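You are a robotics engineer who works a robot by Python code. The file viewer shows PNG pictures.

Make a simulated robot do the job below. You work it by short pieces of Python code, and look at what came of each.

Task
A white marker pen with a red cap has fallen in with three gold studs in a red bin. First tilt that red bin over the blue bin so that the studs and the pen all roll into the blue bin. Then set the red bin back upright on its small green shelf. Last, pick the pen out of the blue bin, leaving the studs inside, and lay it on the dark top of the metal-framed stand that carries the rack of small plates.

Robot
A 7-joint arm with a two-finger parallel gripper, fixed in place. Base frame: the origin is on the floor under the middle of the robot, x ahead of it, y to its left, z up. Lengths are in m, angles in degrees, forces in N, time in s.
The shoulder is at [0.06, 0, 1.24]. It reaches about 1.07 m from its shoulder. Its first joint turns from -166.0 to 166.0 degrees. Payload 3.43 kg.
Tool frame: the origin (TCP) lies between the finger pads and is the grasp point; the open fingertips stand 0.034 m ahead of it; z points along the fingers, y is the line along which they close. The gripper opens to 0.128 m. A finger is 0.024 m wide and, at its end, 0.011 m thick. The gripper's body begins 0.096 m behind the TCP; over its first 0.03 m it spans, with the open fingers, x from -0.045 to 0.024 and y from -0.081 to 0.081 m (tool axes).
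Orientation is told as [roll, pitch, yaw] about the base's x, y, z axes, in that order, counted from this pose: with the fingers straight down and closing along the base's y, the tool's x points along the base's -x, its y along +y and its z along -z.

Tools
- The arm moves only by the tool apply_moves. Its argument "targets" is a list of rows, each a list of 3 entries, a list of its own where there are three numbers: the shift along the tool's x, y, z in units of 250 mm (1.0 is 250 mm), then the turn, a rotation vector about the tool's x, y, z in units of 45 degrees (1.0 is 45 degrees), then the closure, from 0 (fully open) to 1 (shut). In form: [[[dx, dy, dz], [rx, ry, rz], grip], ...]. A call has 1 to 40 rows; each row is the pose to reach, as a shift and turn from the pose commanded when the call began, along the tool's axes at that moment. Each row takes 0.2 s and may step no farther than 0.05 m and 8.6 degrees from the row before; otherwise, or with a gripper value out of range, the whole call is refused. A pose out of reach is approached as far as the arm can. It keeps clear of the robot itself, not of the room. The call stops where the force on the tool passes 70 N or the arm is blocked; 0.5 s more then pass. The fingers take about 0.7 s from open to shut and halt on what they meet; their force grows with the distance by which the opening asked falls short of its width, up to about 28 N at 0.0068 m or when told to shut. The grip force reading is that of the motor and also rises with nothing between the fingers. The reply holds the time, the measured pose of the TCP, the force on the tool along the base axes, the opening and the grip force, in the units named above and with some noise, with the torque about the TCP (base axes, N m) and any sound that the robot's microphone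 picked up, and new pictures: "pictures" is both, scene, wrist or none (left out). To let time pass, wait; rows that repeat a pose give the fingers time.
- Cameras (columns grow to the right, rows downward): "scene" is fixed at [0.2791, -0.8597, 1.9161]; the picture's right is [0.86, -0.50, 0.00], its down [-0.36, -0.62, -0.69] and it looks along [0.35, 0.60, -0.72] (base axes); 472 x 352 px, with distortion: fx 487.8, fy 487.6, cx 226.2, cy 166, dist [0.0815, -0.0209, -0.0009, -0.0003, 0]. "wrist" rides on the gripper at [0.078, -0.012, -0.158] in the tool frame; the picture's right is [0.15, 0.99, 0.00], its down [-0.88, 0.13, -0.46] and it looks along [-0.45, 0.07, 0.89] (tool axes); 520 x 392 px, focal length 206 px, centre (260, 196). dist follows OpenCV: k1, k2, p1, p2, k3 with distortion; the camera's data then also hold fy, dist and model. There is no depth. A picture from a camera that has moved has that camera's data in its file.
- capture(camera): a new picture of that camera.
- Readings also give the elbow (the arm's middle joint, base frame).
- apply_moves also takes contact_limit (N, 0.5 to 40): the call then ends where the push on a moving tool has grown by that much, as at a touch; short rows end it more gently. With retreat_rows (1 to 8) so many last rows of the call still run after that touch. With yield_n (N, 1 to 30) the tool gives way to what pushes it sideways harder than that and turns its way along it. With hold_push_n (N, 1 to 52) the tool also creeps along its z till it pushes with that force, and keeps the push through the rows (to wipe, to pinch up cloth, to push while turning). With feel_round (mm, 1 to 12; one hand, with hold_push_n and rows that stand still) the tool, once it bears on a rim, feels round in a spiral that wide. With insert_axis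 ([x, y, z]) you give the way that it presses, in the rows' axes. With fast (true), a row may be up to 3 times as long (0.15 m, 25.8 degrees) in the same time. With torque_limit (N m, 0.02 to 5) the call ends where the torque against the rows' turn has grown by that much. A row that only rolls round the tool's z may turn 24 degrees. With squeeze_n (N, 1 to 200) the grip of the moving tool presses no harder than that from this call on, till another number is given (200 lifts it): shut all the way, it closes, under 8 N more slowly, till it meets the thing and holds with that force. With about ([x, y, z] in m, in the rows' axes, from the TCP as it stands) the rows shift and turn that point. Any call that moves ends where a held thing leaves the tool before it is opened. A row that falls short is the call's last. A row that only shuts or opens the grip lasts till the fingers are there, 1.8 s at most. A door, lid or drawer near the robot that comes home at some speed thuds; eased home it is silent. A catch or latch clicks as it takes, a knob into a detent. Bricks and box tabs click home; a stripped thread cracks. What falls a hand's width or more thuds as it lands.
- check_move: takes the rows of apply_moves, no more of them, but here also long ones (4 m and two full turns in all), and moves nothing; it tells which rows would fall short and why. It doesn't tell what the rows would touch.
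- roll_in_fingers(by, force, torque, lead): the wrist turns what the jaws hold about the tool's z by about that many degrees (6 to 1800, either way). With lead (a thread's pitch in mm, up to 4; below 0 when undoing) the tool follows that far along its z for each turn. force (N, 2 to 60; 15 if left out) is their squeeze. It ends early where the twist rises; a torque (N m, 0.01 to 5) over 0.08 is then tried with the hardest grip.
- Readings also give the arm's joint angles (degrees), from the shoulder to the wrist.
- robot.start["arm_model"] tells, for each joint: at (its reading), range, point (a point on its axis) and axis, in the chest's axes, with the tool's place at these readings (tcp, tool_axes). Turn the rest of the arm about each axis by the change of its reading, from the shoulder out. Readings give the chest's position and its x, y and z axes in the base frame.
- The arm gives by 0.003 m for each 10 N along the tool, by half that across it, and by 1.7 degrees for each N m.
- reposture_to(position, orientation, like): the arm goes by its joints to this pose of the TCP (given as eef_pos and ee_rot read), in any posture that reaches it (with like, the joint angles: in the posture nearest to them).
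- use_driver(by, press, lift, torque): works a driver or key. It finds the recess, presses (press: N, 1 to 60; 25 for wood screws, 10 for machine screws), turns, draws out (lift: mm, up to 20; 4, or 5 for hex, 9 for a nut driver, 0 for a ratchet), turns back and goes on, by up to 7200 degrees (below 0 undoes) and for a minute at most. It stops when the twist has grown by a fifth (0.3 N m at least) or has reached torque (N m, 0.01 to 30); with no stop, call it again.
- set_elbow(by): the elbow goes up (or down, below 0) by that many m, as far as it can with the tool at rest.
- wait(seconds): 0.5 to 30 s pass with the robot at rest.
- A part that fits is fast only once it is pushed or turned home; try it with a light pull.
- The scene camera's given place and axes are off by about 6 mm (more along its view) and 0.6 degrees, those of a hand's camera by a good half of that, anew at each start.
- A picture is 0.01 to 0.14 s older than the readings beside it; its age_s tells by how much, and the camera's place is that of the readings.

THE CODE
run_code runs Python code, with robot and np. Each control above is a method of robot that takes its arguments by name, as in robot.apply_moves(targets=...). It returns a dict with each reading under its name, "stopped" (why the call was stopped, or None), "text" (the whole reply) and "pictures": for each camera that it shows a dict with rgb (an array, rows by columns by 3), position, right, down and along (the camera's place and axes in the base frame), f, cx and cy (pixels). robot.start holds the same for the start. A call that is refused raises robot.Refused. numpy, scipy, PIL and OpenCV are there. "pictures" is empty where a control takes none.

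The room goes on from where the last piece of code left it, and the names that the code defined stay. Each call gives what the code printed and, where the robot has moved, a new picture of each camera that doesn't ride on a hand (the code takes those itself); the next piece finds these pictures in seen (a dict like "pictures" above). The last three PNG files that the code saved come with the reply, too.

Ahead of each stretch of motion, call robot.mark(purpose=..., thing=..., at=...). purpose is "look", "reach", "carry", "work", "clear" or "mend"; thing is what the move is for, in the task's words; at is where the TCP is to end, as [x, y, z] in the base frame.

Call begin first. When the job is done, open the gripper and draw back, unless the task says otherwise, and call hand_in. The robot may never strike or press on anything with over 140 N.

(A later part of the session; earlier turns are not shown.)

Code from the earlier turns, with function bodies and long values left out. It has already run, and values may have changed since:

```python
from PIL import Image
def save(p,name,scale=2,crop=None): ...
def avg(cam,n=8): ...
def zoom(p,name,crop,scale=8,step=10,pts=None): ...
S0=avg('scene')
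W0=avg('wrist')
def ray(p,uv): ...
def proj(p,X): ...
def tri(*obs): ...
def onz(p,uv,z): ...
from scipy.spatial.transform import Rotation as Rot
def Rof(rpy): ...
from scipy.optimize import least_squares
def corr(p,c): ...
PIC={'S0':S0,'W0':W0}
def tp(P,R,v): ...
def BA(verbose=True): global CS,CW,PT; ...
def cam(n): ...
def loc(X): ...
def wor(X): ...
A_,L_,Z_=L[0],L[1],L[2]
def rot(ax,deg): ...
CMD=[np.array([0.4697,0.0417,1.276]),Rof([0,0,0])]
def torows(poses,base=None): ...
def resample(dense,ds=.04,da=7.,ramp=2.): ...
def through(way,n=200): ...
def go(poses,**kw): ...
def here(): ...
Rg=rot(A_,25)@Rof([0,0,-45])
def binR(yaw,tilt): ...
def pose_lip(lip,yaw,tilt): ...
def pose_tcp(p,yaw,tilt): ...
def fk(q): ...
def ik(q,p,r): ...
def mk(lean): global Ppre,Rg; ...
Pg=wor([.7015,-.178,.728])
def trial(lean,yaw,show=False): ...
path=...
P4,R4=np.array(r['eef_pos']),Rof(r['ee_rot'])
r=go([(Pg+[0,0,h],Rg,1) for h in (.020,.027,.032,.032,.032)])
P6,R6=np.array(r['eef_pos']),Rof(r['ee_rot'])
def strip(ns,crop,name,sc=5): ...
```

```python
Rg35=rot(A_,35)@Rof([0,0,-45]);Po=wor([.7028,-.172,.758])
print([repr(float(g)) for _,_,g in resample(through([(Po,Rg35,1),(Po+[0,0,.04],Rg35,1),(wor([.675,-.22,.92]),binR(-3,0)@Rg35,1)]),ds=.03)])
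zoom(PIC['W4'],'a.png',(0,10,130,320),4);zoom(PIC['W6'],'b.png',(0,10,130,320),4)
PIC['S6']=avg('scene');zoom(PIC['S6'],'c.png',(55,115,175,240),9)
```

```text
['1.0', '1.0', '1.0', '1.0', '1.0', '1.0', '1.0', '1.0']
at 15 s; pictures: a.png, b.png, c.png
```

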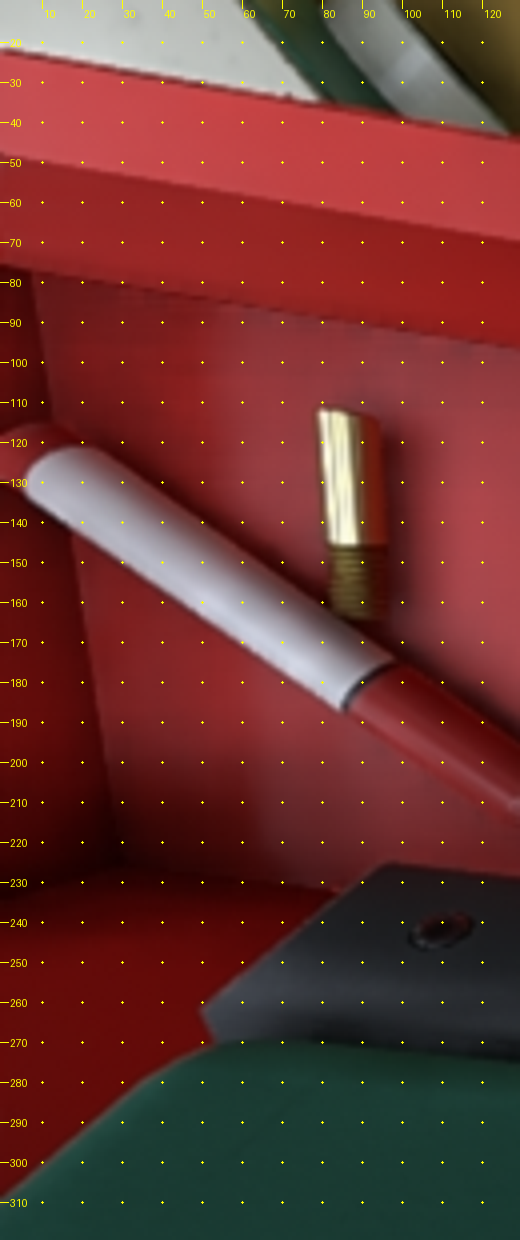

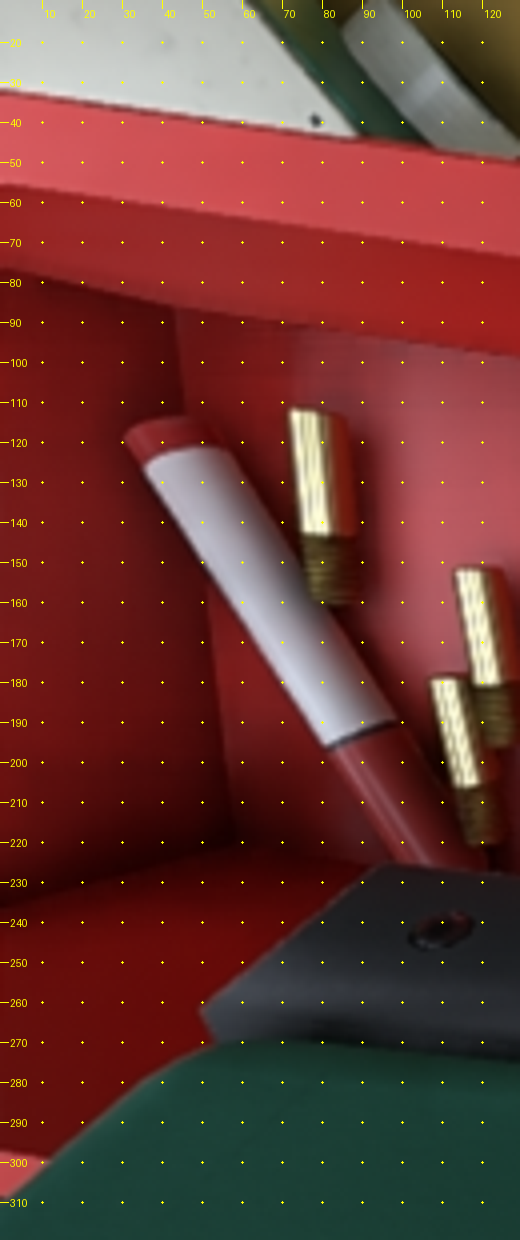

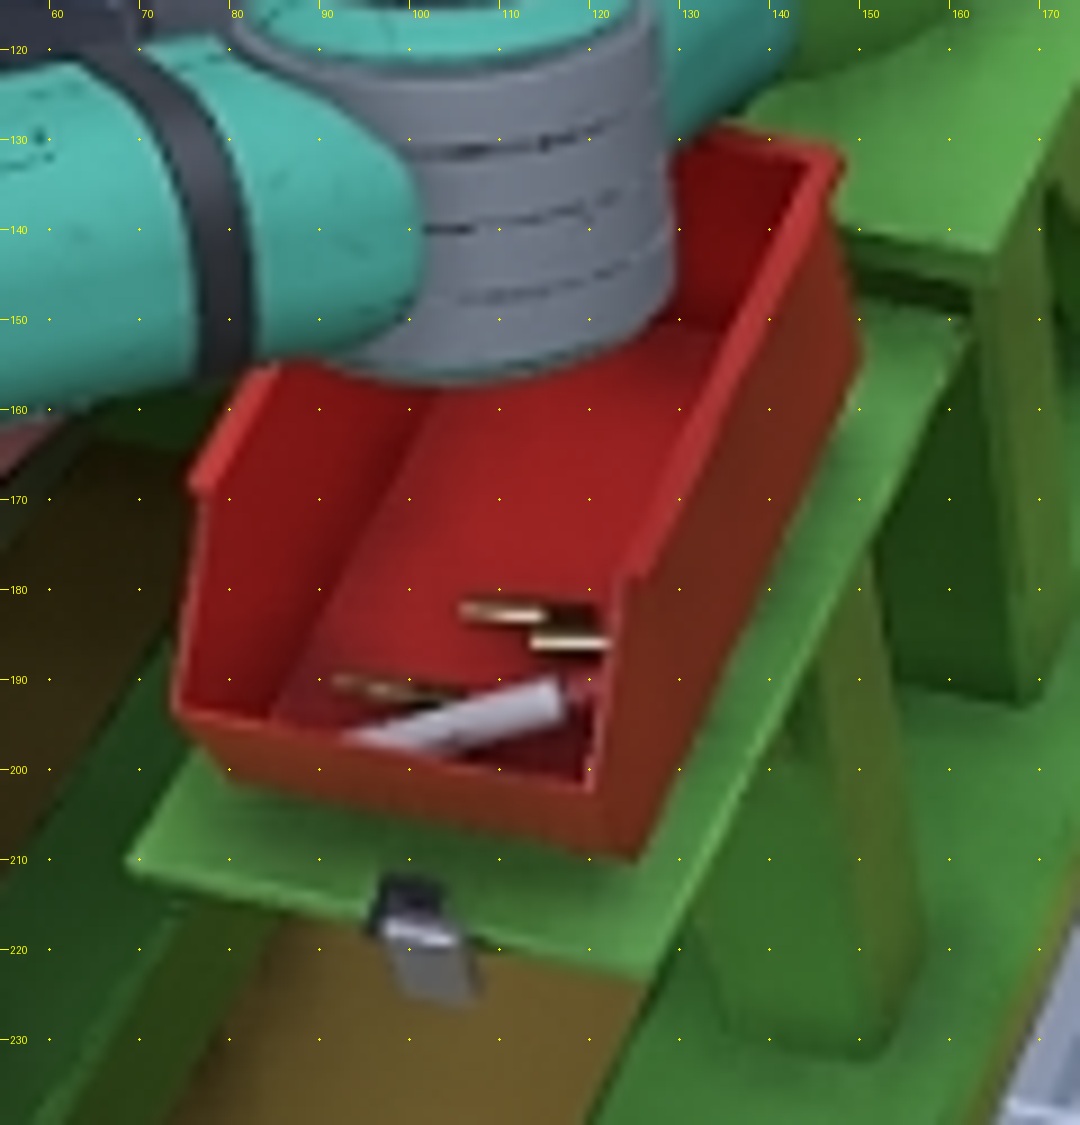

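```python
W4=cam('W4');W6=cam('W6');S=cam('S0');W=cam('W0')
f4=[((7.5,77),.6835),((28,225),.6835),((267,93.5),.791),((293,86),.791),((286.5,72),.791)]
M=np.array([onz(W4,uv,z) for uv,z in f4]);print(loc(M))
lc=-.186
BIN={'lipL':[.447,lc+.077,.741],'lipR':[.447,lc-.077,.741],'botFL':[.461,lc+.077,.678],'botFR':[.461,lc-.077,.678],'botBL':[.699,lc+.077,.678],'botBR':[.699,lc-.077,.678],'rimFL':[.504,lc+.0845,.791],'rimFR':[.504,lc-.0845,.791],'rimBL':[.706,lc+.0845,.791],'rimBR':[.706,lc-.0845,.791]}
BIN={k:wor(v) for k,v in BIN.items()}
EDG=[('lipL','lipR'),('botFL','botFR'),('botBL','botBR'),('rimBL','rimBR')]+[(a+s,b+s) for s in 'LR' for a,b in [('lip','botF'),('botF','botB'),('botB','rimB'),('rimB','rimF'),('rimF','lip')]]
piv=wor([.7015,-.19,.788])
def fitbin(Wc,Pn,Rn,uvs):
    T=lambda x,X:(Rot.from_rotvec(x[3:]).apply(X-piv)+piv+x[:3]-P4)@R4
    s=least_squares(lambda x:np.r_[(proj(Wc,Pn+T(x,M)@Rn.T)-uvs).ravel(),x[:3]/.004],np.zeros(6),x_scale=.01)
    print('shift',loc(s.x[:3]),'turn',np.degrees(loc(s.x[3:])),np.abs(s.fun).max())
    return {k:T(s.x,v) for k,v in BIN.items()}
BT=fitbin(W6,P6,R6,np.array([(43,86.5),(58,221),(266,94),(292,86),(285,72.5)]))
BT0={k:(v-P4)@R4 for k,v in BIN.items()}
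zoom(PIC['S6'],'c.png',(55,115,175,240),9,pts=proj(cam('S6'),np.array([P6+R6@v for v in BT.values()])))
def bluepts(z): return wor([[a,l,z] for a in np.linspace(.376,.6,8) for l in (-.5745,-.7235)])
zoom(S0,'a.png',(195,145,295,255),10,pts=proj(S,bluepts(.89)));zoom(W0,'b.png',(145,165,250,250),10,pts=proj(W,bluepts(.89)))
```

```text
[[ 0.4653 -0.1125  0.6835]
 [ 0.4627 -0.2581  0.6835]
 [ 0.6947 -0.1117  0.791 ]
 [ 0.7064 -0.1066  0.791 ]
 [ 0.7023 -0.1012  0.791 ]]
shift [ 0.0002  0.0001 -0.0001] turn [ 0.1303 -5.2683  0.6328] 0.5898237817761753
at 15 s; pictures: c.png, a.png, b.png
```

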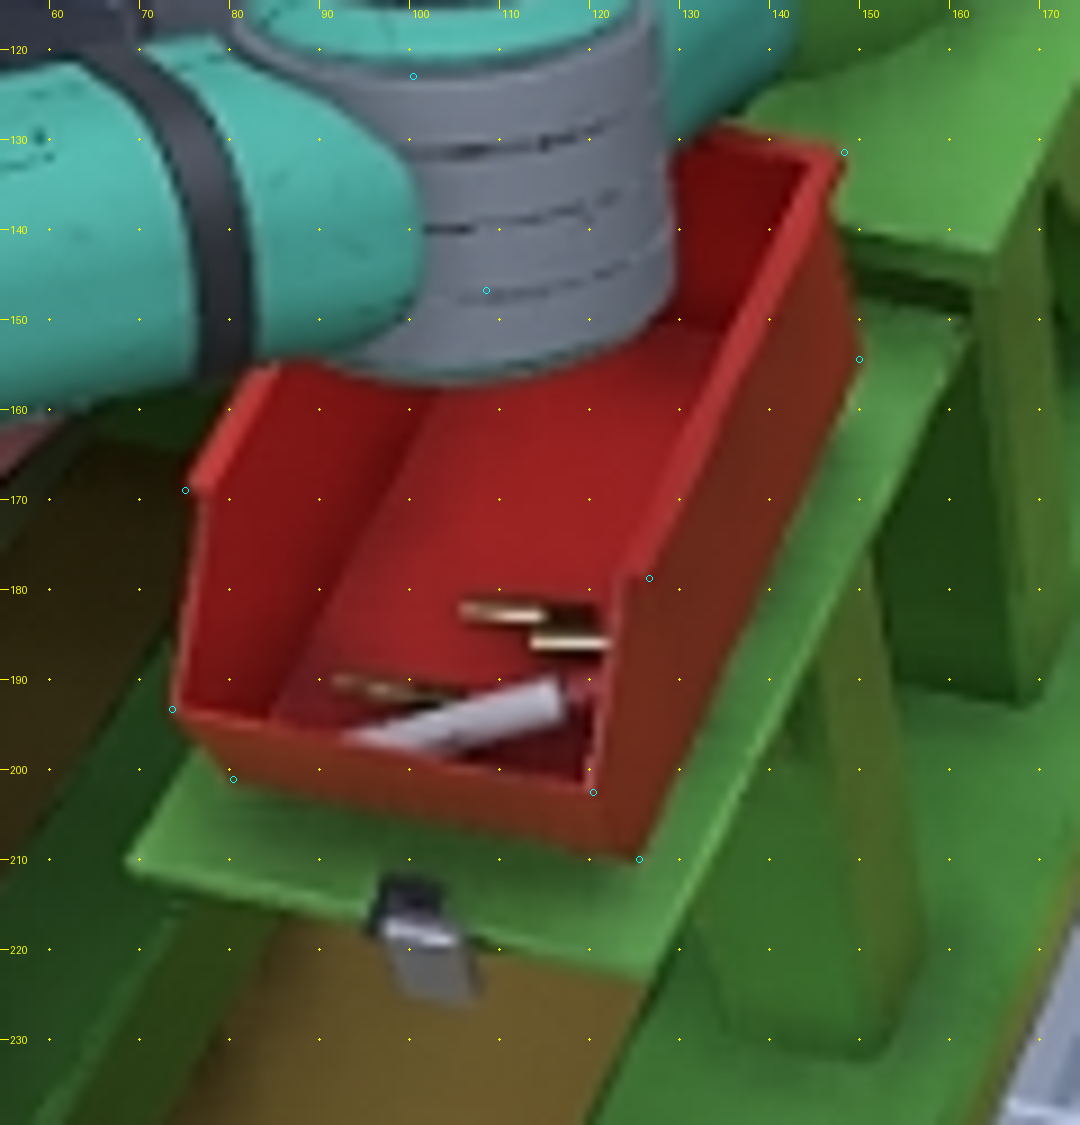

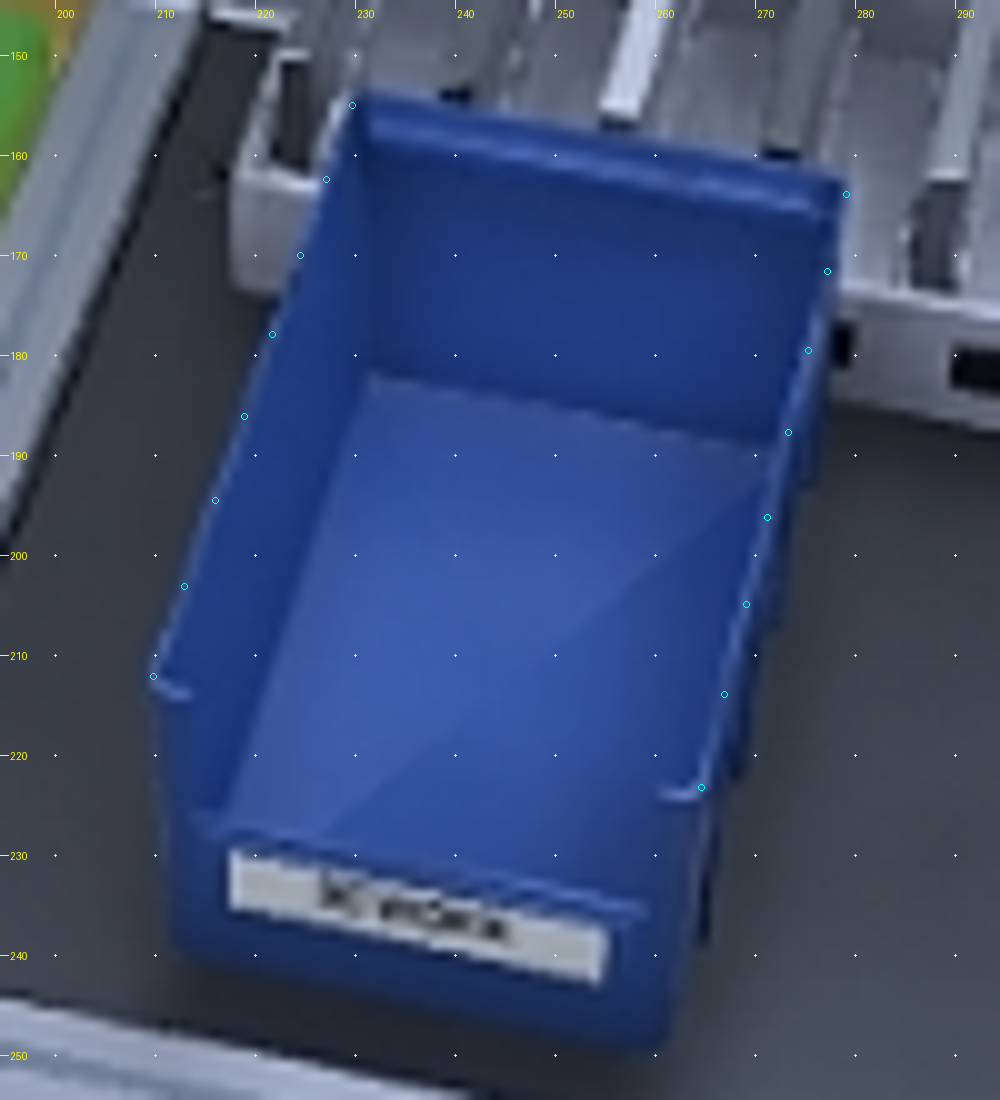

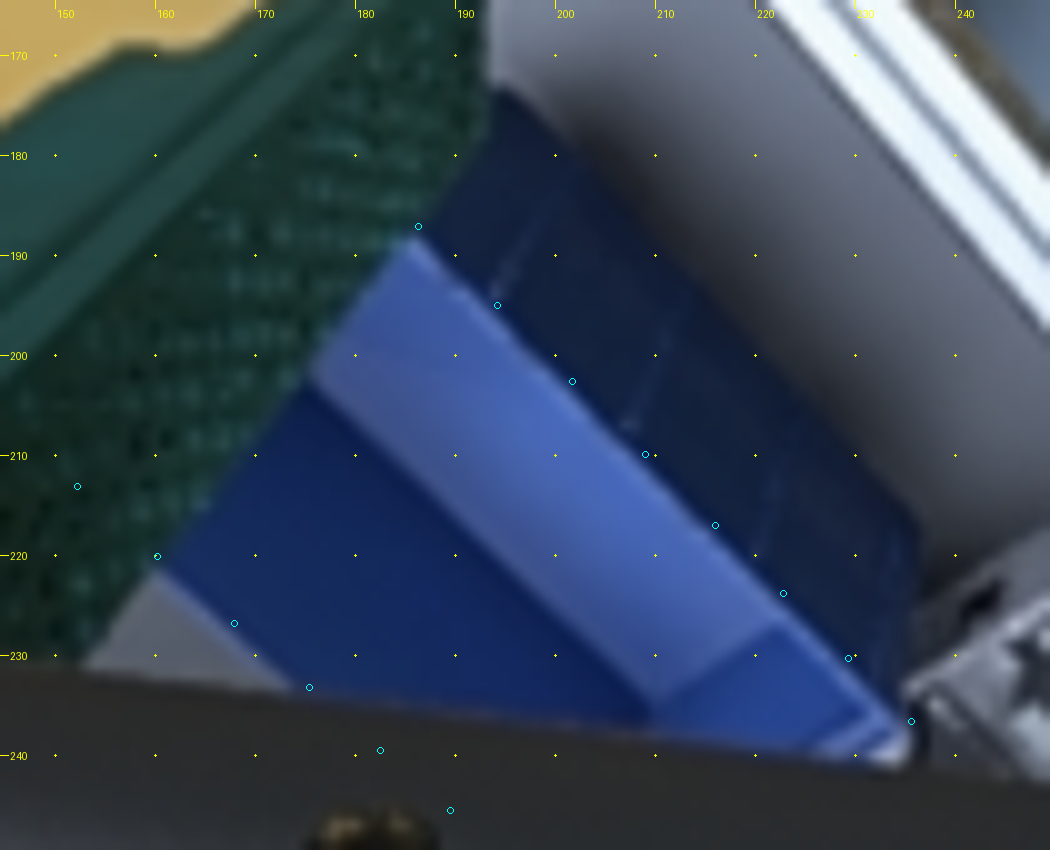

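```python
SAG=5.3
def PL(lip,yaw,T):
    Rr=binR(yaw,T-SAG)@Rg
    return (wor(lip)-Rr@((BT['lipL']+BT['lipR'])/2),Rr,1)
def binpts(p,r,B=None):
    B=B or BT
    E=np.concatenate([np.linspace(B[a],B[b],25) for a,b in EDG]+[np.linspace(B['lipL']*t+B['botFL']*(1-t),B['lipR']*t+B['botFR']*(1-t),25) for t in np.linspace(0,1,12)])
    return loc(p+E@r.T)
BOX={'blueL':[[.368,-.579,.77],[.6,-.575,.897]],'blueR':[[.368,-.724,.77],[.6,-.72,.897]],'blueB':[[.588,-.724,.77],[.6,-.575,.897]],'rack':[[.62,-.99,.77],[.77,-.52,.90]],'stand':[[.3,-1.05,0],[.78,-.45,.777]],'table':[[.35,-.05,.7],[1.,.5,.82]]}
def clr(p,r,B=None):
    X=binpts(p,r,B);d={k:np.linalg.norm(np.maximum(0,np.maximum(np.array(b[0])-X,X-np.array(b[1]))),axis=1).min() for k,b in BOX.items()}
    k=min(d,key=d.get);return k,round(float(d[k]),3)
def plan(y1,y2,y3,show=False):
    carry=resample(through([here(),PL([.435,-.20,.86],0,12),PL([.42,-.36,.985],y1*.33,22),PL([.45,-.57,.985],y1*.78,38),PL([.485,-.655,.95],y1,58)]),ds=.03,da=5,ramp=3)
    pour=resample(through([carry[-1],PL([.49,-.662,.915],y2,77),PL([.49,-.662,.91],y3,90),PL([.49,-.662,.91],y3,102),PL([.49,-.662,.92],y3,120)]),ds=.03,da=4)
    print(y1,y2,y3,len(carry),len(pour),robot.check_move(targets=torows(carry[1::2]+pour))['text'])
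    q=r['joint angles']
    for i,(p,rr,g) in enumerate(carry+pour):
        q=ik(q,p,rr)
        if show and i%2==0: print(i,loc(p),np.round(q),clr(p,rr))
    return carry,pour
for y in [(-35,-45,-50),(-40,-55,-60),(-55,-55,-55),(-58,-58,-58)]: plan(*y)
carry,pour=plan(-48,-53,-55,True)
```

```text
-35 -45 -50 31 19 every row is in reach
-40 -55 -60 31 20 would fall short: row 25, 26, 27, 28, 29, 30, 31, 32, 33, 34, 35 (row 25: joint 5 at its end (1 is at the shoulder); short by 0.011 m and 3.0 degrees; another posture of the arm reaches the last pose)
-55 -55 -55 32 18 every row is in reach
-58 -58 -58 33 18 would fall short: row 24, 25, 26, 27, 28 (row 24: joint 5 at its end (1 is at the shoulder); short by 0.006 m and 1.0 degrees; another posture of the arm reaches the last pose)
-48 -53 -55 32 18 every row is in reach
0 [ 0.7008 -0.178   0.7648] [   4.   79. -108.   69.  -82.   65.  -72.] ('table', 0.053)
2 [ 0.6952 -0.1791  0.8034] [   7.   83. -107.   76.  -82.   65.  -69.] ('table', 0.056)
4 [ 0.6865 -0.1839  0.8611] [  11.   87. -105.   83.  -82.   65.  -65.] ('table', 0.065)
6 [ 0.6772 -0.195   0.9177] [  15.   91. -102.   89.  -81.   65.  -63.] ('table', 0.077)
8 [ 0.6697 -0.2298  0.9636] [  19.   95. -100.   92.  -80.   66.  -64.] ('table', 0.109)
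10 [ 0.6637 -0.2759  0.9992] [ 23.  97. -97.  91. -78.  67. -65.] ('stand', 0.15)
12 [ 0.6582 -0.3262  1.0284] [ 27.  98. -95.  89. -77.  68. -67.] ('rack', 0.131)
14 [ 0.6526 -0.379   1.0532] [ 30.  99. -94.  86. -76.  68. -69.] ('rack', 0.11)
16 [ 0.6462 -0.4335  1.0736] [ 33.  99. -92.  83. -75.  68. -71.] ('rack', 0.109)
18 [ 0.6406 -0.4898  1.0883] [ 35.  99. -92.  78. -75.  68. -73.] ('blueL', 0.085)
20 [ 0.6355 -0.547   1.0998] [ 36.  99. -91.  72. -76.  67. -76.] ('blueL', 0.056)
22 [ 0.6298 -0.6043  1.1104] [ 36.  99. -91.  66. -76.  65. -78.] ('blueL', 0.049)
24 [ 0.6222 -0.6612  1.122 ] [ 37.  98. -90.  61. -78.  62. -80.] ('blueL', 0.048)
26 [ 0.61   -0.7097  1.1366] [ 39.  98. -90.  61. -82.  55. -77.] ('blueL', 0.043)
28 [ 0.5971 -0.7377  1.1472] [ 44.  98. -92.  67. -89.  45. -69.] ('blueR', 0.036)
30 [ 0.5886 -0.7516  1.1534] [ 46.  99. -94.  72. -97.  38. -61.] ('blueR', 0.032)
32 [ 0.5851 -0.7516  1.1542] [  47.   99.  -94.   74. -100.   36.  -57.] ('blueR', 0.03)
34 [ 0.5684 -0.7385  1.1542] [  52.   99.  -96.   84. -119.   32.  -38.] ('blueB', 0.023)
36 [ 0.5489 -0.7199  1.1541] [  57.   93.  -92.   93. -142.   35.  -23.] ('blueB', 0.018)
38 [ 0.529  -0.6978  1.155 ] [  61.   85.  -89.  102. -160.   40.  -18.] ('blueR', 0.016)
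40 [ 0.509  -0.6706  1.158 ] [  64.   78.  -87.  109. -174.   44.  -15.] ('blueR', 0.017)
42 [ 0.4893 -0.6429  1.1571] [  67.   70.  -87.  115. -188.   44.  -14.] ('blueR', 0.017)
44 [ 0.4701 -0.6153  1.1542] [  71.   62.  -88.  119. -201.   41.  -14.] ('blueR', 0.019)
46 [ 0.4515 -0.5886  1.1488] [  75.   52.  -89.  121. -216.   36.  -13.] ('blueR', 0.022)
48 [ 0.4355 -0.5659  1.1419] [  79.   42.  -90.  121. -230.   28.  -10.] ('blueR', 0.027)
at 15 s; pictures: scene
```

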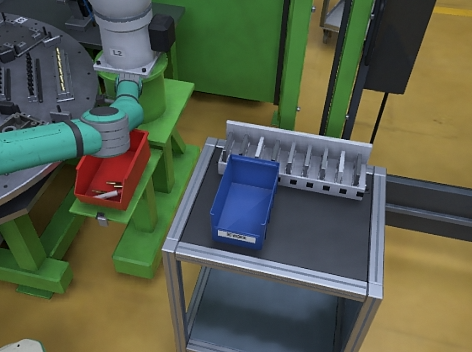

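```python
def plan(y1,y2,y3,show=False,c=(.50,-.658)):
    carry=resample(through([here(),PL([.435,-.20,.86],0,12),PL([.42,-.36,.985],y1*.33,22),PL([.45,-.57,.985],y1*.78,38),PL([c[0]-.008,c[1]+.005,.95],y1,58)]),ds=.03,da=5,ramp=3)
    pour=resample(through([carry[-1],PL([*c,.915],y2,77),PL([*c,.912],y3,90),PL([*c,.912],y3,102),PL([*c,.92],y3,120)]),ds=.03,da=4)
    print(y1,y2,y3,len(carry),len(pour),robot.check_move(targets=torows(carry[1::2]+pour))['text'])
    q=r['joint angles']
    for i,(p,rr,g) in enumerate(carry+pour):
        q=ik(q,p,rr)
        if show and i%2==0 and i>22: print(i,loc(p),np.round(q),clr(p,rr))
    return carry,pour
for y in [(-30,-38,-42),(-38,-42,-42),(-45,-45,-45)]: plan(*y,True)
```

```text
-30 -38 -42 30 19 every row is in reach
24 [ 0.637  -0.6614  1.1349] [ 37.  96. -85.  59. -75.  61. -94.] ('blueL', 0.044)
26 [ 0.6273 -0.6955  1.1467] [ 41.  94. -84.  63. -79.  51. -94.] ('blueR', 0.036)
28 [ 0.6207 -0.7127  1.1534] [ 44.  92. -84.  66. -81.  44. -93.] ('blueR', 0.032)
30 [ 0.6172 -0.7143  1.1542] [ 45.  92. -84.  68. -83.  42. -91.] ('blueB', 0.03)
32 [ 0.5986 -0.7092  1.1542] [ 51.  92. -87.  77. -91.  33. -81.] ('blueB', 0.023)
34 [ 0.5763 -0.6997  1.1541] [  56.   91.  -90.   87. -109.   25.  -63.] ('blueB', 0.018)
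36 [ 0.5531 -0.6875  1.1545] [  60.   83.  -85.   95. -132.   26.  -49.] ('blueR', 0.017)
38 [ 0.5291 -0.6692  1.1589] [  64.   73.  -80.  103. -148.   30.  -45.] ('blueR', 0.016)
40 [ 0.5043 -0.6482  1.1598] [  67.   65.  -78.  109. -159.   28.  -46.] ('blueR', 0.016)
42 [ 0.4801 -0.626   1.1575] [  71.   56.  -78.  113. -167.   24.  -48.] ('blueR', 0.016)
44 [ 0.4566 -0.6048  1.1532] [  75.   48.  -79.  116. -173.   17.  -51.] ('blueR', 0.018)
46 [ 0.4337 -0.5841  1.1455] [  80.   40.  -80.  117. -178.    8.  -54.] ('blueR', 0.022)
48 [ 0.4224 -0.574   1.1408] [  82.   37.  -81.  117. -180.    3.  -55.] ('blueR', 0.024)
-38 -42 -42 31 18 every row is in reach
24 [ 0.6317 -0.6598  1.128 ] [ 36.  97. -88.  59. -76.  62. -87.] ('blueL', 0.047)
26 [ 0.6221 -0.7008  1.1417] [ 40.  96. -87.  62. -80.  53. -85.] ('blueL', 0.039)
28 [ 0.6132 -0.7246  1.151 ] [ 44.  95. -88.  67. -86.  43. -81.] ('blueR', 0.033)
30 [ 0.61   -0.7319  1.1542] [ 45.  95. -88.  69. -88.  40. -78.] ('blueB', 0.031)
32 [ 0.6003 -0.7263  1.1542] [ 49.  95. -90.  75. -95.  34. -71.] ('blueB', 0.026)
34 [ 0.5796 -0.7123  1.1542] [  54.   95.  -92.   86. -115.   27.  -51.] ('blueB', 0.02)
36 [ 0.557  -0.6952  1.1541] [  59.   87.  -88.   94. -136.   28.  -40.] ('blueB', 0.017)
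38 [ 0.5325 -0.6735  1.1581] [  64.   78.  -84.  102. -150.   29.  -38.] ('blueR', 0.016)
40 [ 0.5073 -0.6504  1.16  ] [  68.   69.  -81.  108. -162.   27.  -38.] ('blueR', 0.016)
42 [ 0.4821 -0.6278  1.1578] [  72.   59.  -80.  113. -171.   23.  -40.] ('blueR', 0.016)
44 [ 0.4578 -0.6058  1.1535] [  76.   50.  -80.  116. -178.   17.  -43.] ('blueR', 0.018)
46 [ 0.434  -0.5845  1.1457] [  80.   41.  -81.  117. -184.    8.  -47.] ('blueR', 0.022)
48 [ 0.4224 -0.574   1.1408] [  82.   37.  -82.  117. -186.    3.  -48.] ('blueR', 0.024)
-45 -45 -45 32 18 every row is in reach
24 [ 0.626  -0.654   1.1219] [ 36.  98. -89.  61. -77.  63. -82.] ('blueL', 0.048)
26 [ 0.6161 -0.7024  1.1366] [ 39.  98. -89.  61. -81.  56. -80.] ('blueL', 0.043)
28 [ 0.6066 -0.7302  1.1472] [ 43.  97. -91.  66. -87.  45. -73.] ('blueR', 0.036)
30 [ 0.6003 -0.7441  1.1534] [ 46.  98. -92.  70. -94.  39. -66.] ('blueB', 0.032)
32 [ 0.5976 -0.7435  1.1542] [ 47.  98. -93.  72. -97.  36. -63.] ('blueB', 0.03)
34 [ 0.5831 -0.7276  1.1542] [  52.   98.  -95.   82. -112.   30.  -49.] ('blueB', 0.022)
36 [ 0.5642 -0.7077  1.1541] [  57.   92.  -91.   92. -134.   29.  -35.] ('blueB', 0.018)
38 [ 0.5429 -0.6859  1.1557] [  61.   83.  -87.  100. -150.   31.  -31.] ('blueR', 0.016)
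40 [ 0.5188 -0.662   1.1601] [  65.   74.  -84.  107. -163.   32.  -30.] ('blueR', 0.017)
42 [ 0.4951 -0.6382  1.159 ] [  69.   65.  -82.  112. -174.   30.  -31.] ('blueR', 0.016)
44 [ 0.4717 -0.6148  1.156 ] [  73.   55.  -82.  116. -184.   25.  -33.] ('blueR', 0.018)
46 [ 0.449  -0.5922  1.1499] [  77.   45.  -81.  118. -193.   17.  -36.] ('blueR', 0.021)
48 [ 0.4297 -0.5728  1.1421] [  81.   36.  -81.  118. -199.    8.  -38.] ('blueR', 0.024)
at 15 s; pictures: scene
```

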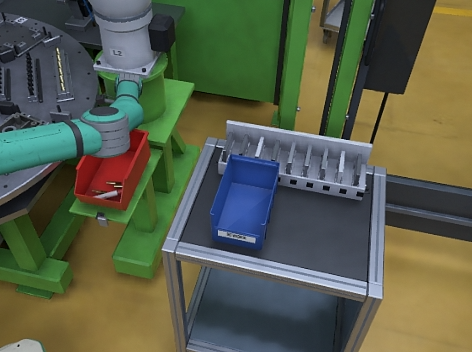

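```python
def torows(poses,base=None):
    P0,Rb=base or CMD
    return [[(Rb.T@(p-P0)/.25).tolist(),(Rot.from_matrix(Rb.T@r).as_rotvec(degrees=True)/45).tolist(),round(float(np.clip(g,0,1)),3)] for p,r,g in poses]
c=(.50,-.658);end=PL([c[0]-.008,c[1]+.005,.95],-38,58)
robot.mark(purpose='carry',thing='red bin',at=end[0].tolist())
r=go(resample(through([here(),PL([.448,-.192,.795],0,13),PL([.44,-.205,.835],-2,22)]),ds=.025,da=4,ramp=2))
PIC['W7']=avg('wrist');P7,R7=np.array(r['eef_pos']),Rof(r['ee_rot'])
save(PIC['W7'],'a.png',2.5);strip(['W4','W6','W7'],(230,50,320,250),'b.png')
```

```text
time: 17.4
eef_pos: [0.6194, 0.3344, 0.9169]
ee_rot: [17.0, 11.7, -43.7]
wrist_force: [-0.6, 0.0, -3.1]
wrist_torque: [0.38, -0.32, 0.0]
gripper_width: 0.0122
finger_force: 28.0
joint angles: [19.8, 91.1, -102.8, 97.0, -89.3, 56.7, -57.9]
elbow: [0.4825, -0.1109, 1.2389]
joints allow a turn about the tool's z of: [230.0, -110.0]
chest position: [0.0598, 0.0005, 1.2398]
chest axes: [[1.0, 0.0, 0.0], [0.0, 1.0, 0.0], [0.0, 0.0, 1.0]]
loc [ 0.6744 -0.2015  0.9169] err [-0.001   0.0006 -0.0001] [ 0.1104  0.1893 -0.1849]
at 17 s; pictures: scene, a.png, b.png
```

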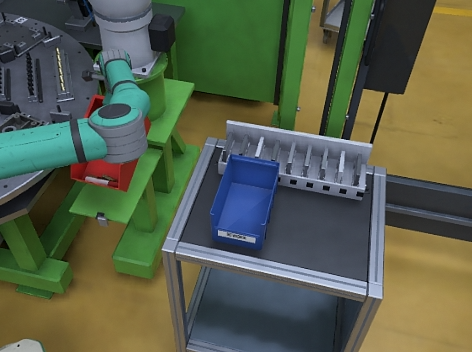

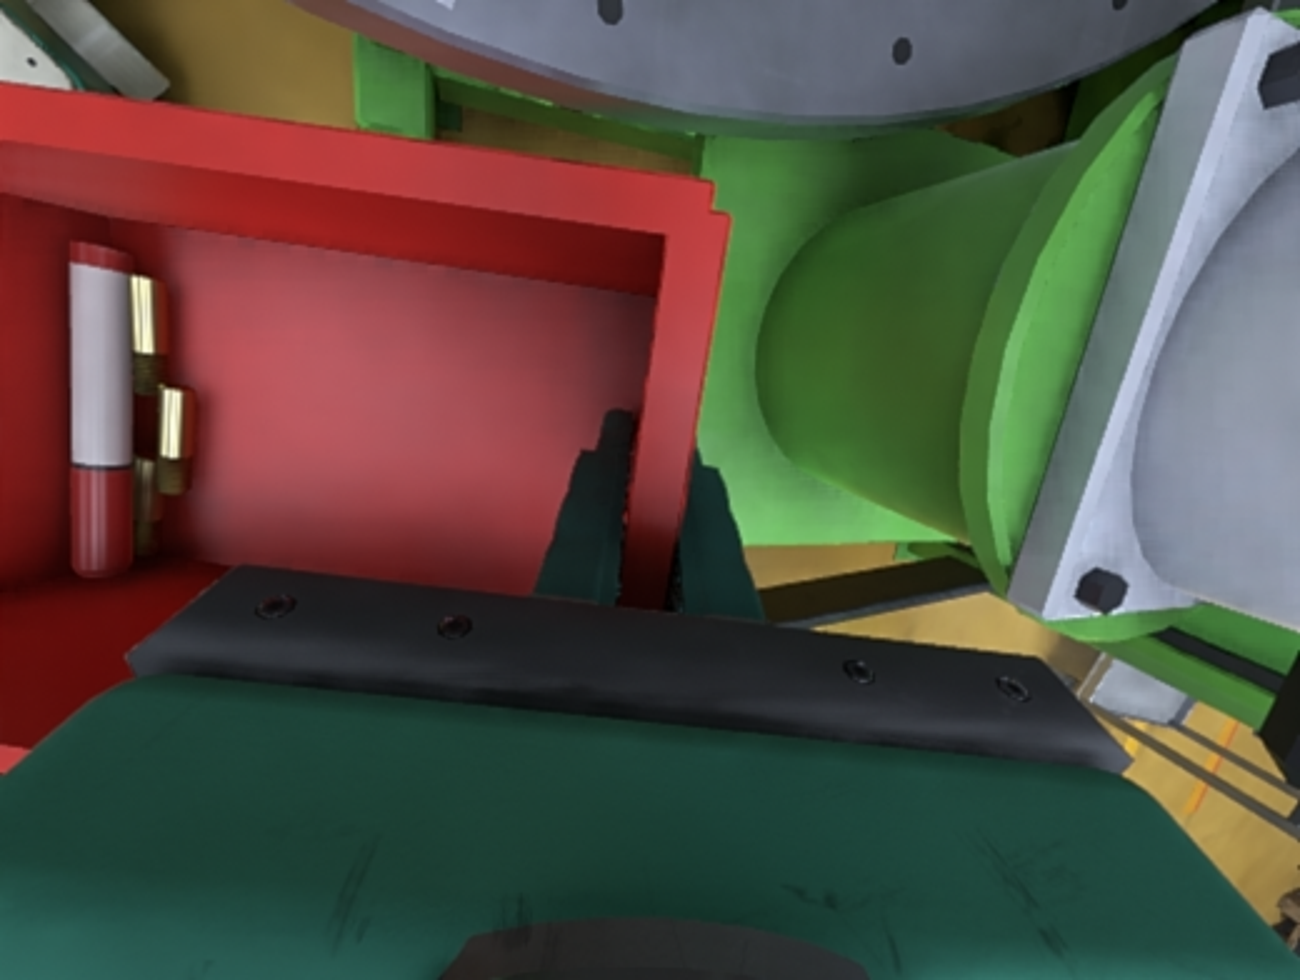

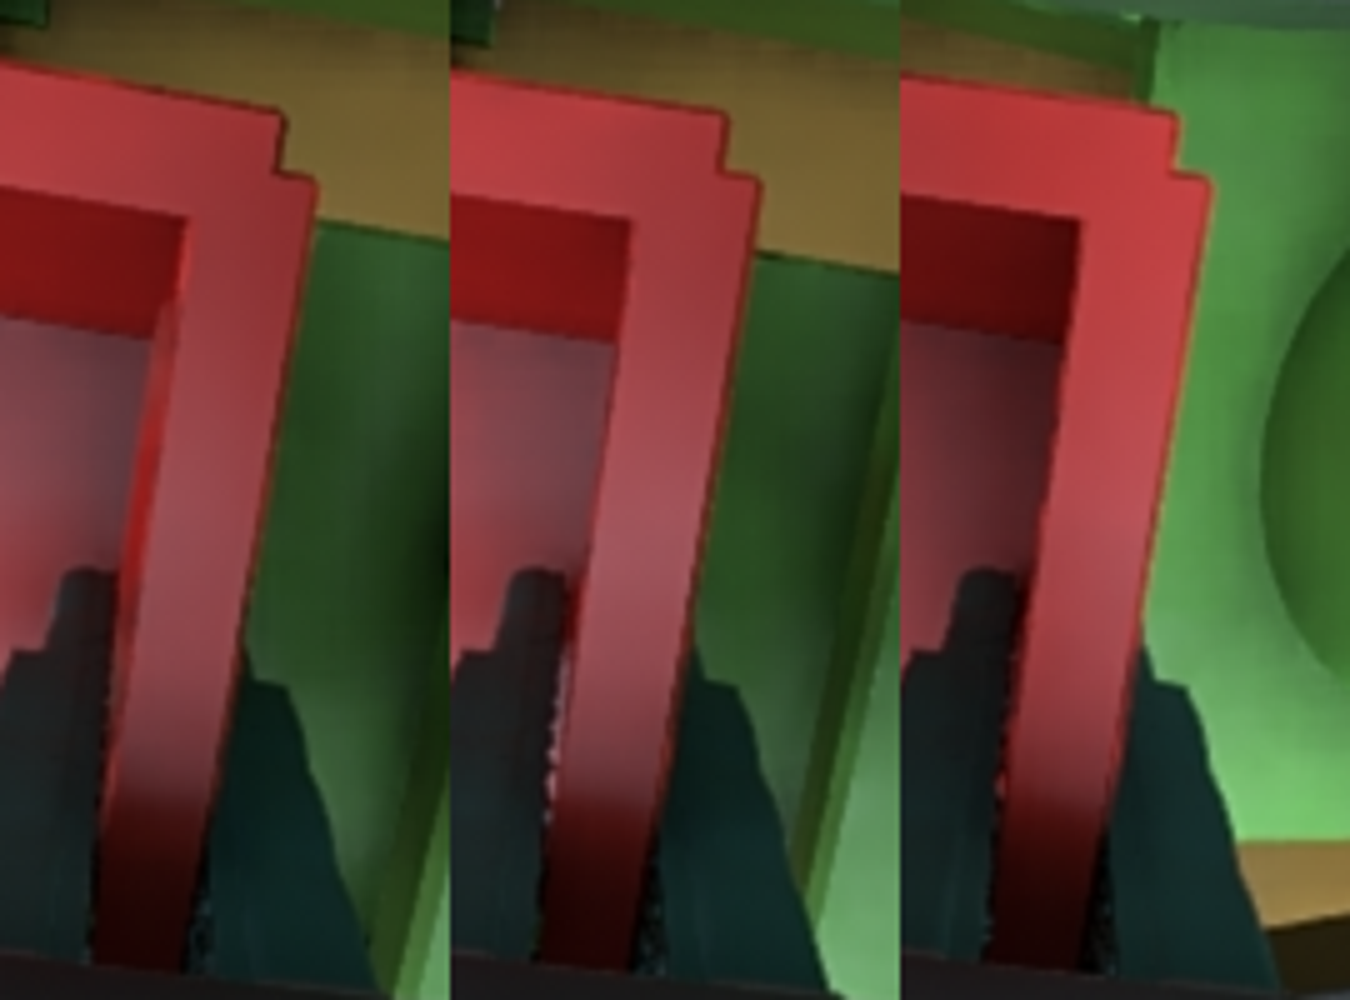

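```python
end=PL([.497,-.656,.958],-38,45)
path=resample(through([here(),PL([.435,-.36,.945],-14,27),PL([.465,-.55,.975],-30,34),end]),ds=.03,da=5,ramp=3)
print([clr(p,rr) for p,rr,g in path][::2],robot.check_move(targets=torows(path))['text'])
robot.mark(purpose='carry',thing='red bin',at=end[0].tolist())
r=go(path)
PIC['W8']=avg('wrist');PIC['S8']=avg('scene');P8,R8=np.array(r['eef_pos']),Rof(r['ee_rot'])
save(PIC['W8'],'a.png',2.5);zoom(PIC['S8'],'b.png',(150,0,400,270),4,step=20,pts=proj(cam('S8'),np.array([P8+R8@v for v in BT.values()])))
```

```text
[('table', 0.081), ('table', 0.105), ('stand', 0.121), ('stand', 0.111), ('rack', 0.09), ('rack', 0.082), ('blueL', 0.062), ('blueL', 0.03), ('blueL', 0.03), ('blueL', 0.034), ('blueL', 0.031), ('blueR', 0.027)] every row is in reach
time: 22.7
eef_pos: [0.9957, -0.0784, 1.1239]
ee_rot: [40.1, 8.9, -75.4]
wrist_force: [0.2, -0.1, -3.9]
wrist_torque: [0.07, -0.34, -0.02]
gripper_width: 0.0121
finger_force: 28.3
joint angles: [28.0, 94.6, -86.7, 36.9, -77.5, 56.5, -95.6]
elbow: [0.4594, -0.1688, 1.2752]
joints allow a turn about the tool's z of: [270.0, -70.0]
chest position: [0.0598, 0.0005, 1.2398]
chest axes: [[1.0, 0.0, 0.0], [0.0, 1.0, 0.0], [0.0, 0.0, 1.0]]
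loc [ 0.6486 -0.7595  1.1239] err [-0.0008  0.0012 -0.0012] [-0.3509  0.1362 -0.0969]
at 23 s; pictures: scene, a.png, b.png
```

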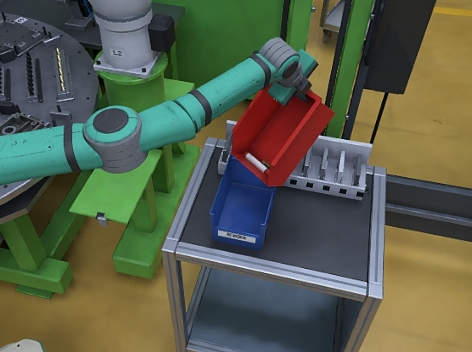

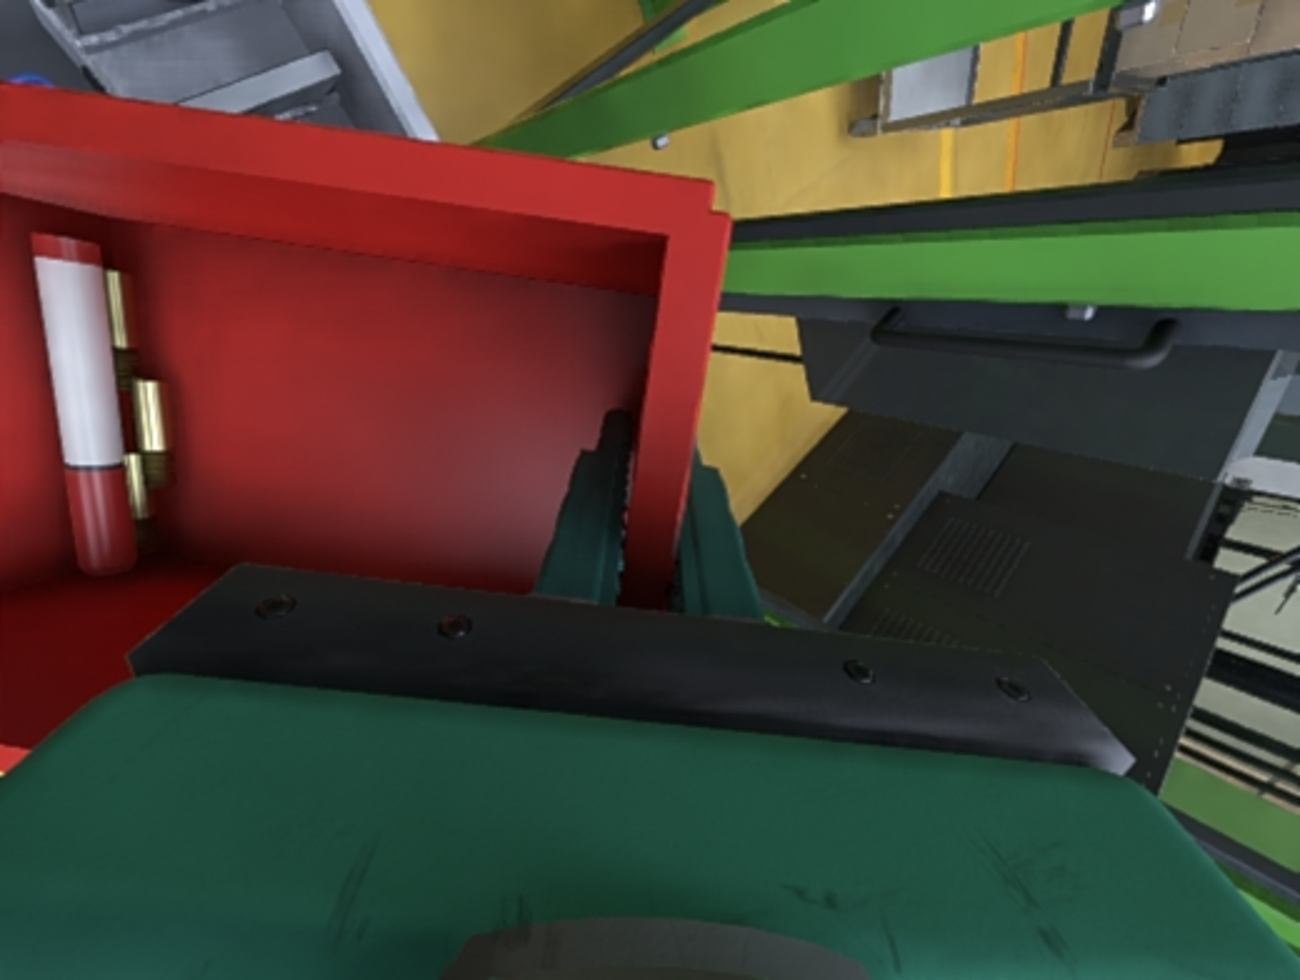

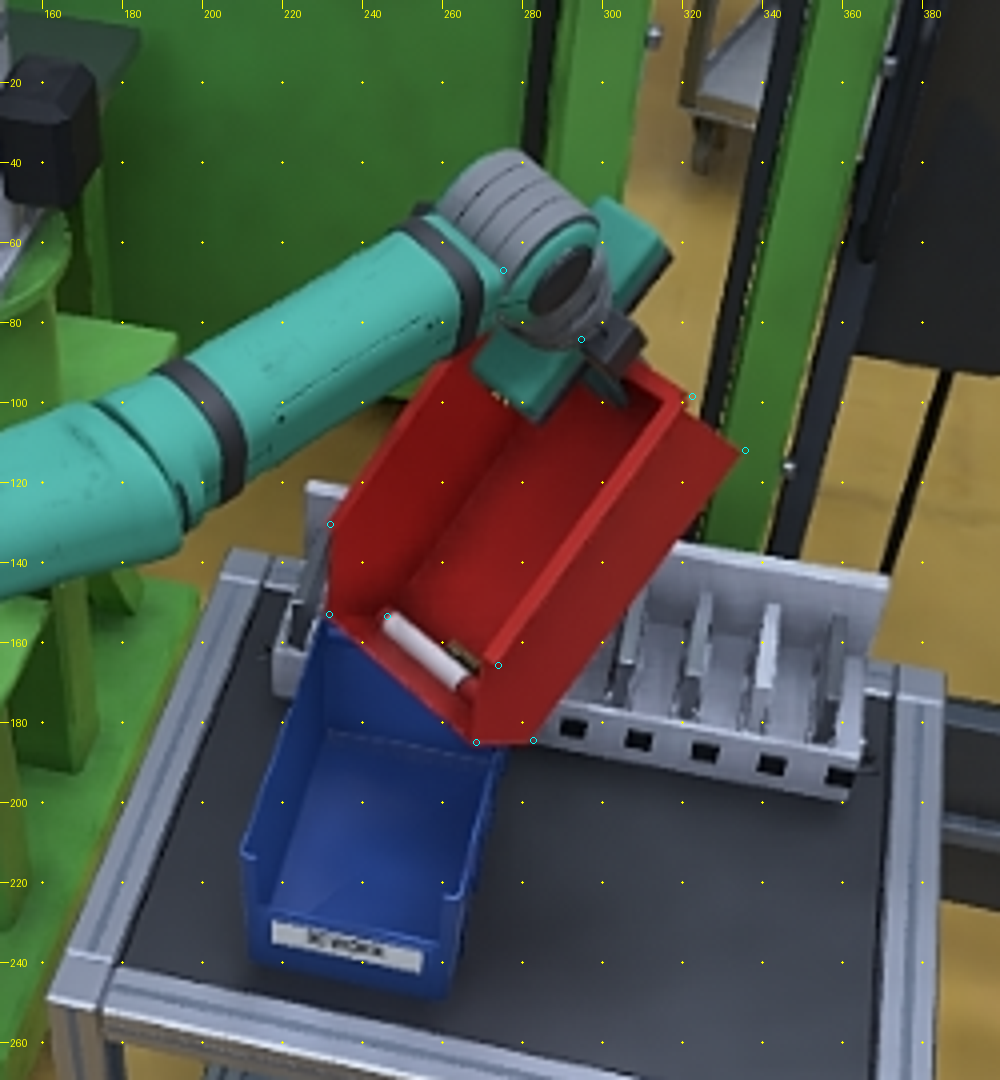

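```python
c=(.505,-.655)
p1=resample(through([here(),PL([*c,.937],-41,58),PL([*c,.921],-42,70)]),ds=.03,da=4,ramp=.7)
p2=[PL([*c,z],-42,T) for T,z in [(73,.918),(75.5,.9155),(78,.9135),(80,.912),(82,.911),(84,.911),(86,.911),(88,.911),(90,.911),(92,.911)]]
path=p1+p2
chk=robot.check_move(targets=torows(path))['text'];print([clr(p,rr) for p,rr,g in path],chk)
assert 'every row' in chk
robot.mark(purpose='work',thing='red bin',at=path[-1][0].tolist())
r=go(path)
PIC['W9']=avg('wrist');PIC['S9']=avg('scene');P9,R9=np.array(r['eef_pos']),Rof(r['ee_rot'])
save(PIC['W9'],'a.png',2.5);zoom(PIC['S9'],'b.png',(150,0,400,270),4,step=20,pts=proj(cam('S9'),np.array([P9+R9@v for v in BT.values()])))
```

```text
[('blueB', 0.025), ('blueB', 0.022), ('blueB', 0.02), ('blueB', 0.019), ('blueB', 0.017), ('blueB', 0.016), ('blueB', 0.016), ('blueB', 0.015), ('blueB', 0.016), ('blueB', 0.016), ('blueB', 0.017), ('blueR', 0.016), ('blueR', 0.015), ('blueR', 0.016), ('blueR', 0.016), ('blueR', 0.016), ('blueR', 0.016), ('blueR', 0.016)] every row is in reach
time: 27.2
eef_pos: [0.821, -0.0937, 1.1585]
ee_rot: [86.6, 0.8, -75.1]
wrist_force: [-0.4, 0.2, -3.2]
wrist_torque: [0.03, 0.01, 0.0]
gripper_width: 0.0117
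finger_force: 28.3
joint angles: [66.1, 66.3, -78.6, 108.3, -157.9, 29.9, -44.0]
elbow: [0.2578, -0.3521, 1.0711]
joints allow a turn about the tool's z of: [330.0, -140.0]
chest position: [0.0598, 0.0004, 1.2398]
chest axes: [[1.0, 0.0, 0.0], [0.0, 1.0, 0.0001], [0.0, -0.0001, 1.0]]
heard: thud
loc [ 0.5143 -0.6468  1.1585] err [-0.0018  0.0017 -0.0009] [ 0.0661  0.1956 -0.0784]
at 29 s; pictures: scene, a.png, b.png
```

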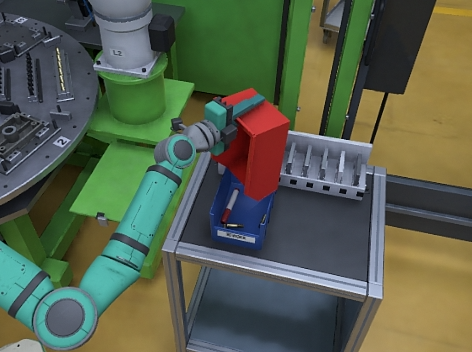

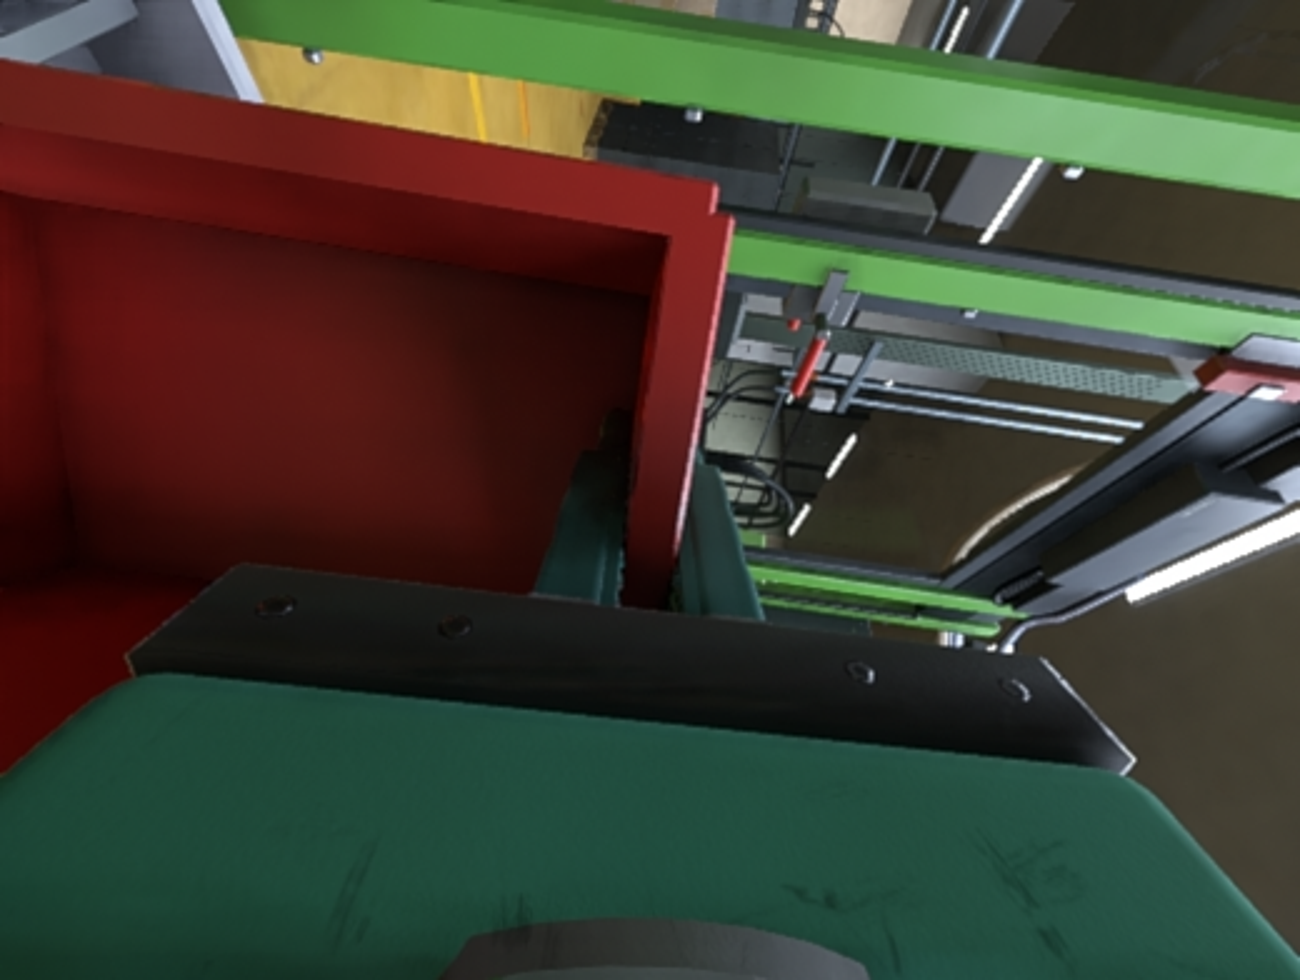

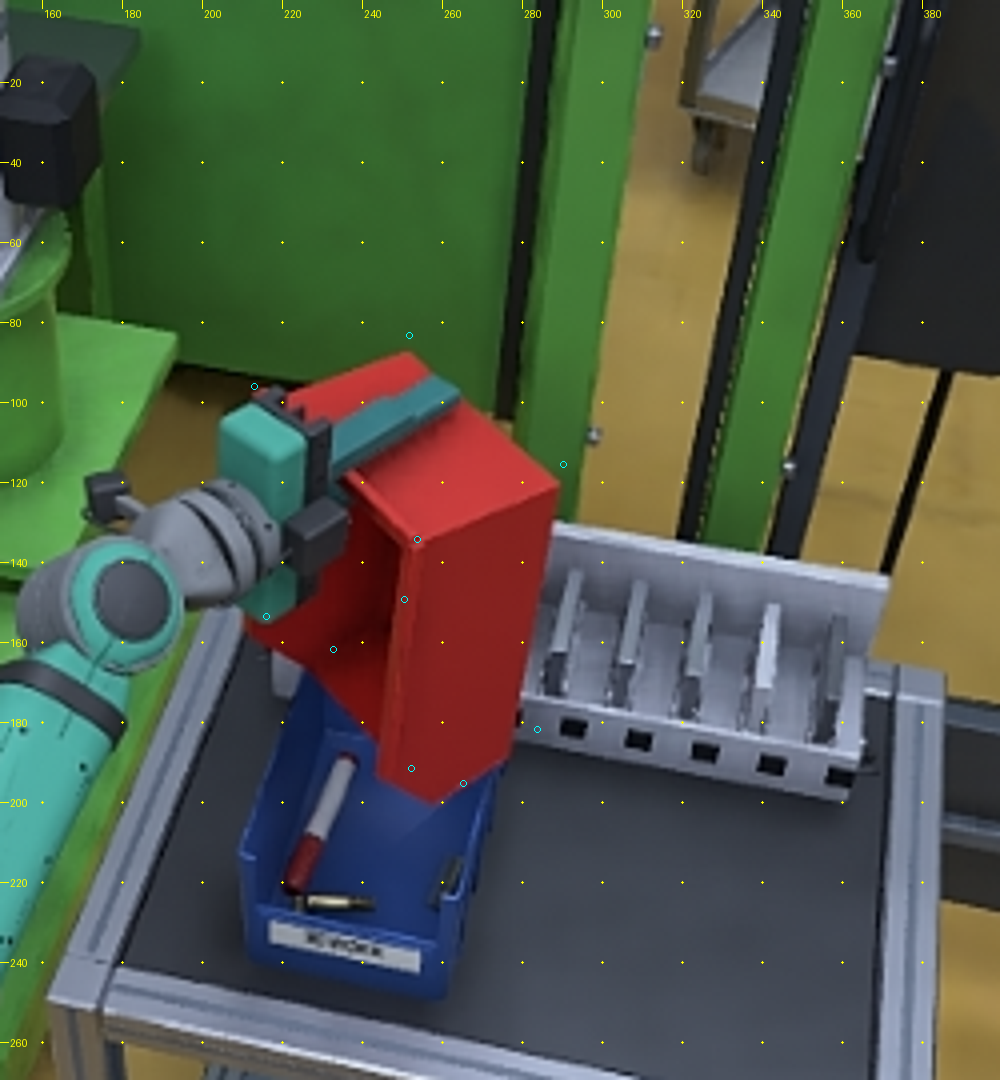

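```python
PIC['S9']=avg('scene',16)
def gam(p,g=.6):
    q=dict(p);q['rgb']=(255*(p['rgb']/255)**g).astype(np.uint8);return q
zoom(gam(PIC['S9']),'a.png',(195,150,295,255),10,step=20);save(gam(PIC['W9']),'b.png',2.5);save(PIC['S9'],'c.png',3)
```

```text
at 29 s; pictures: a.png, b.png, c.png
```

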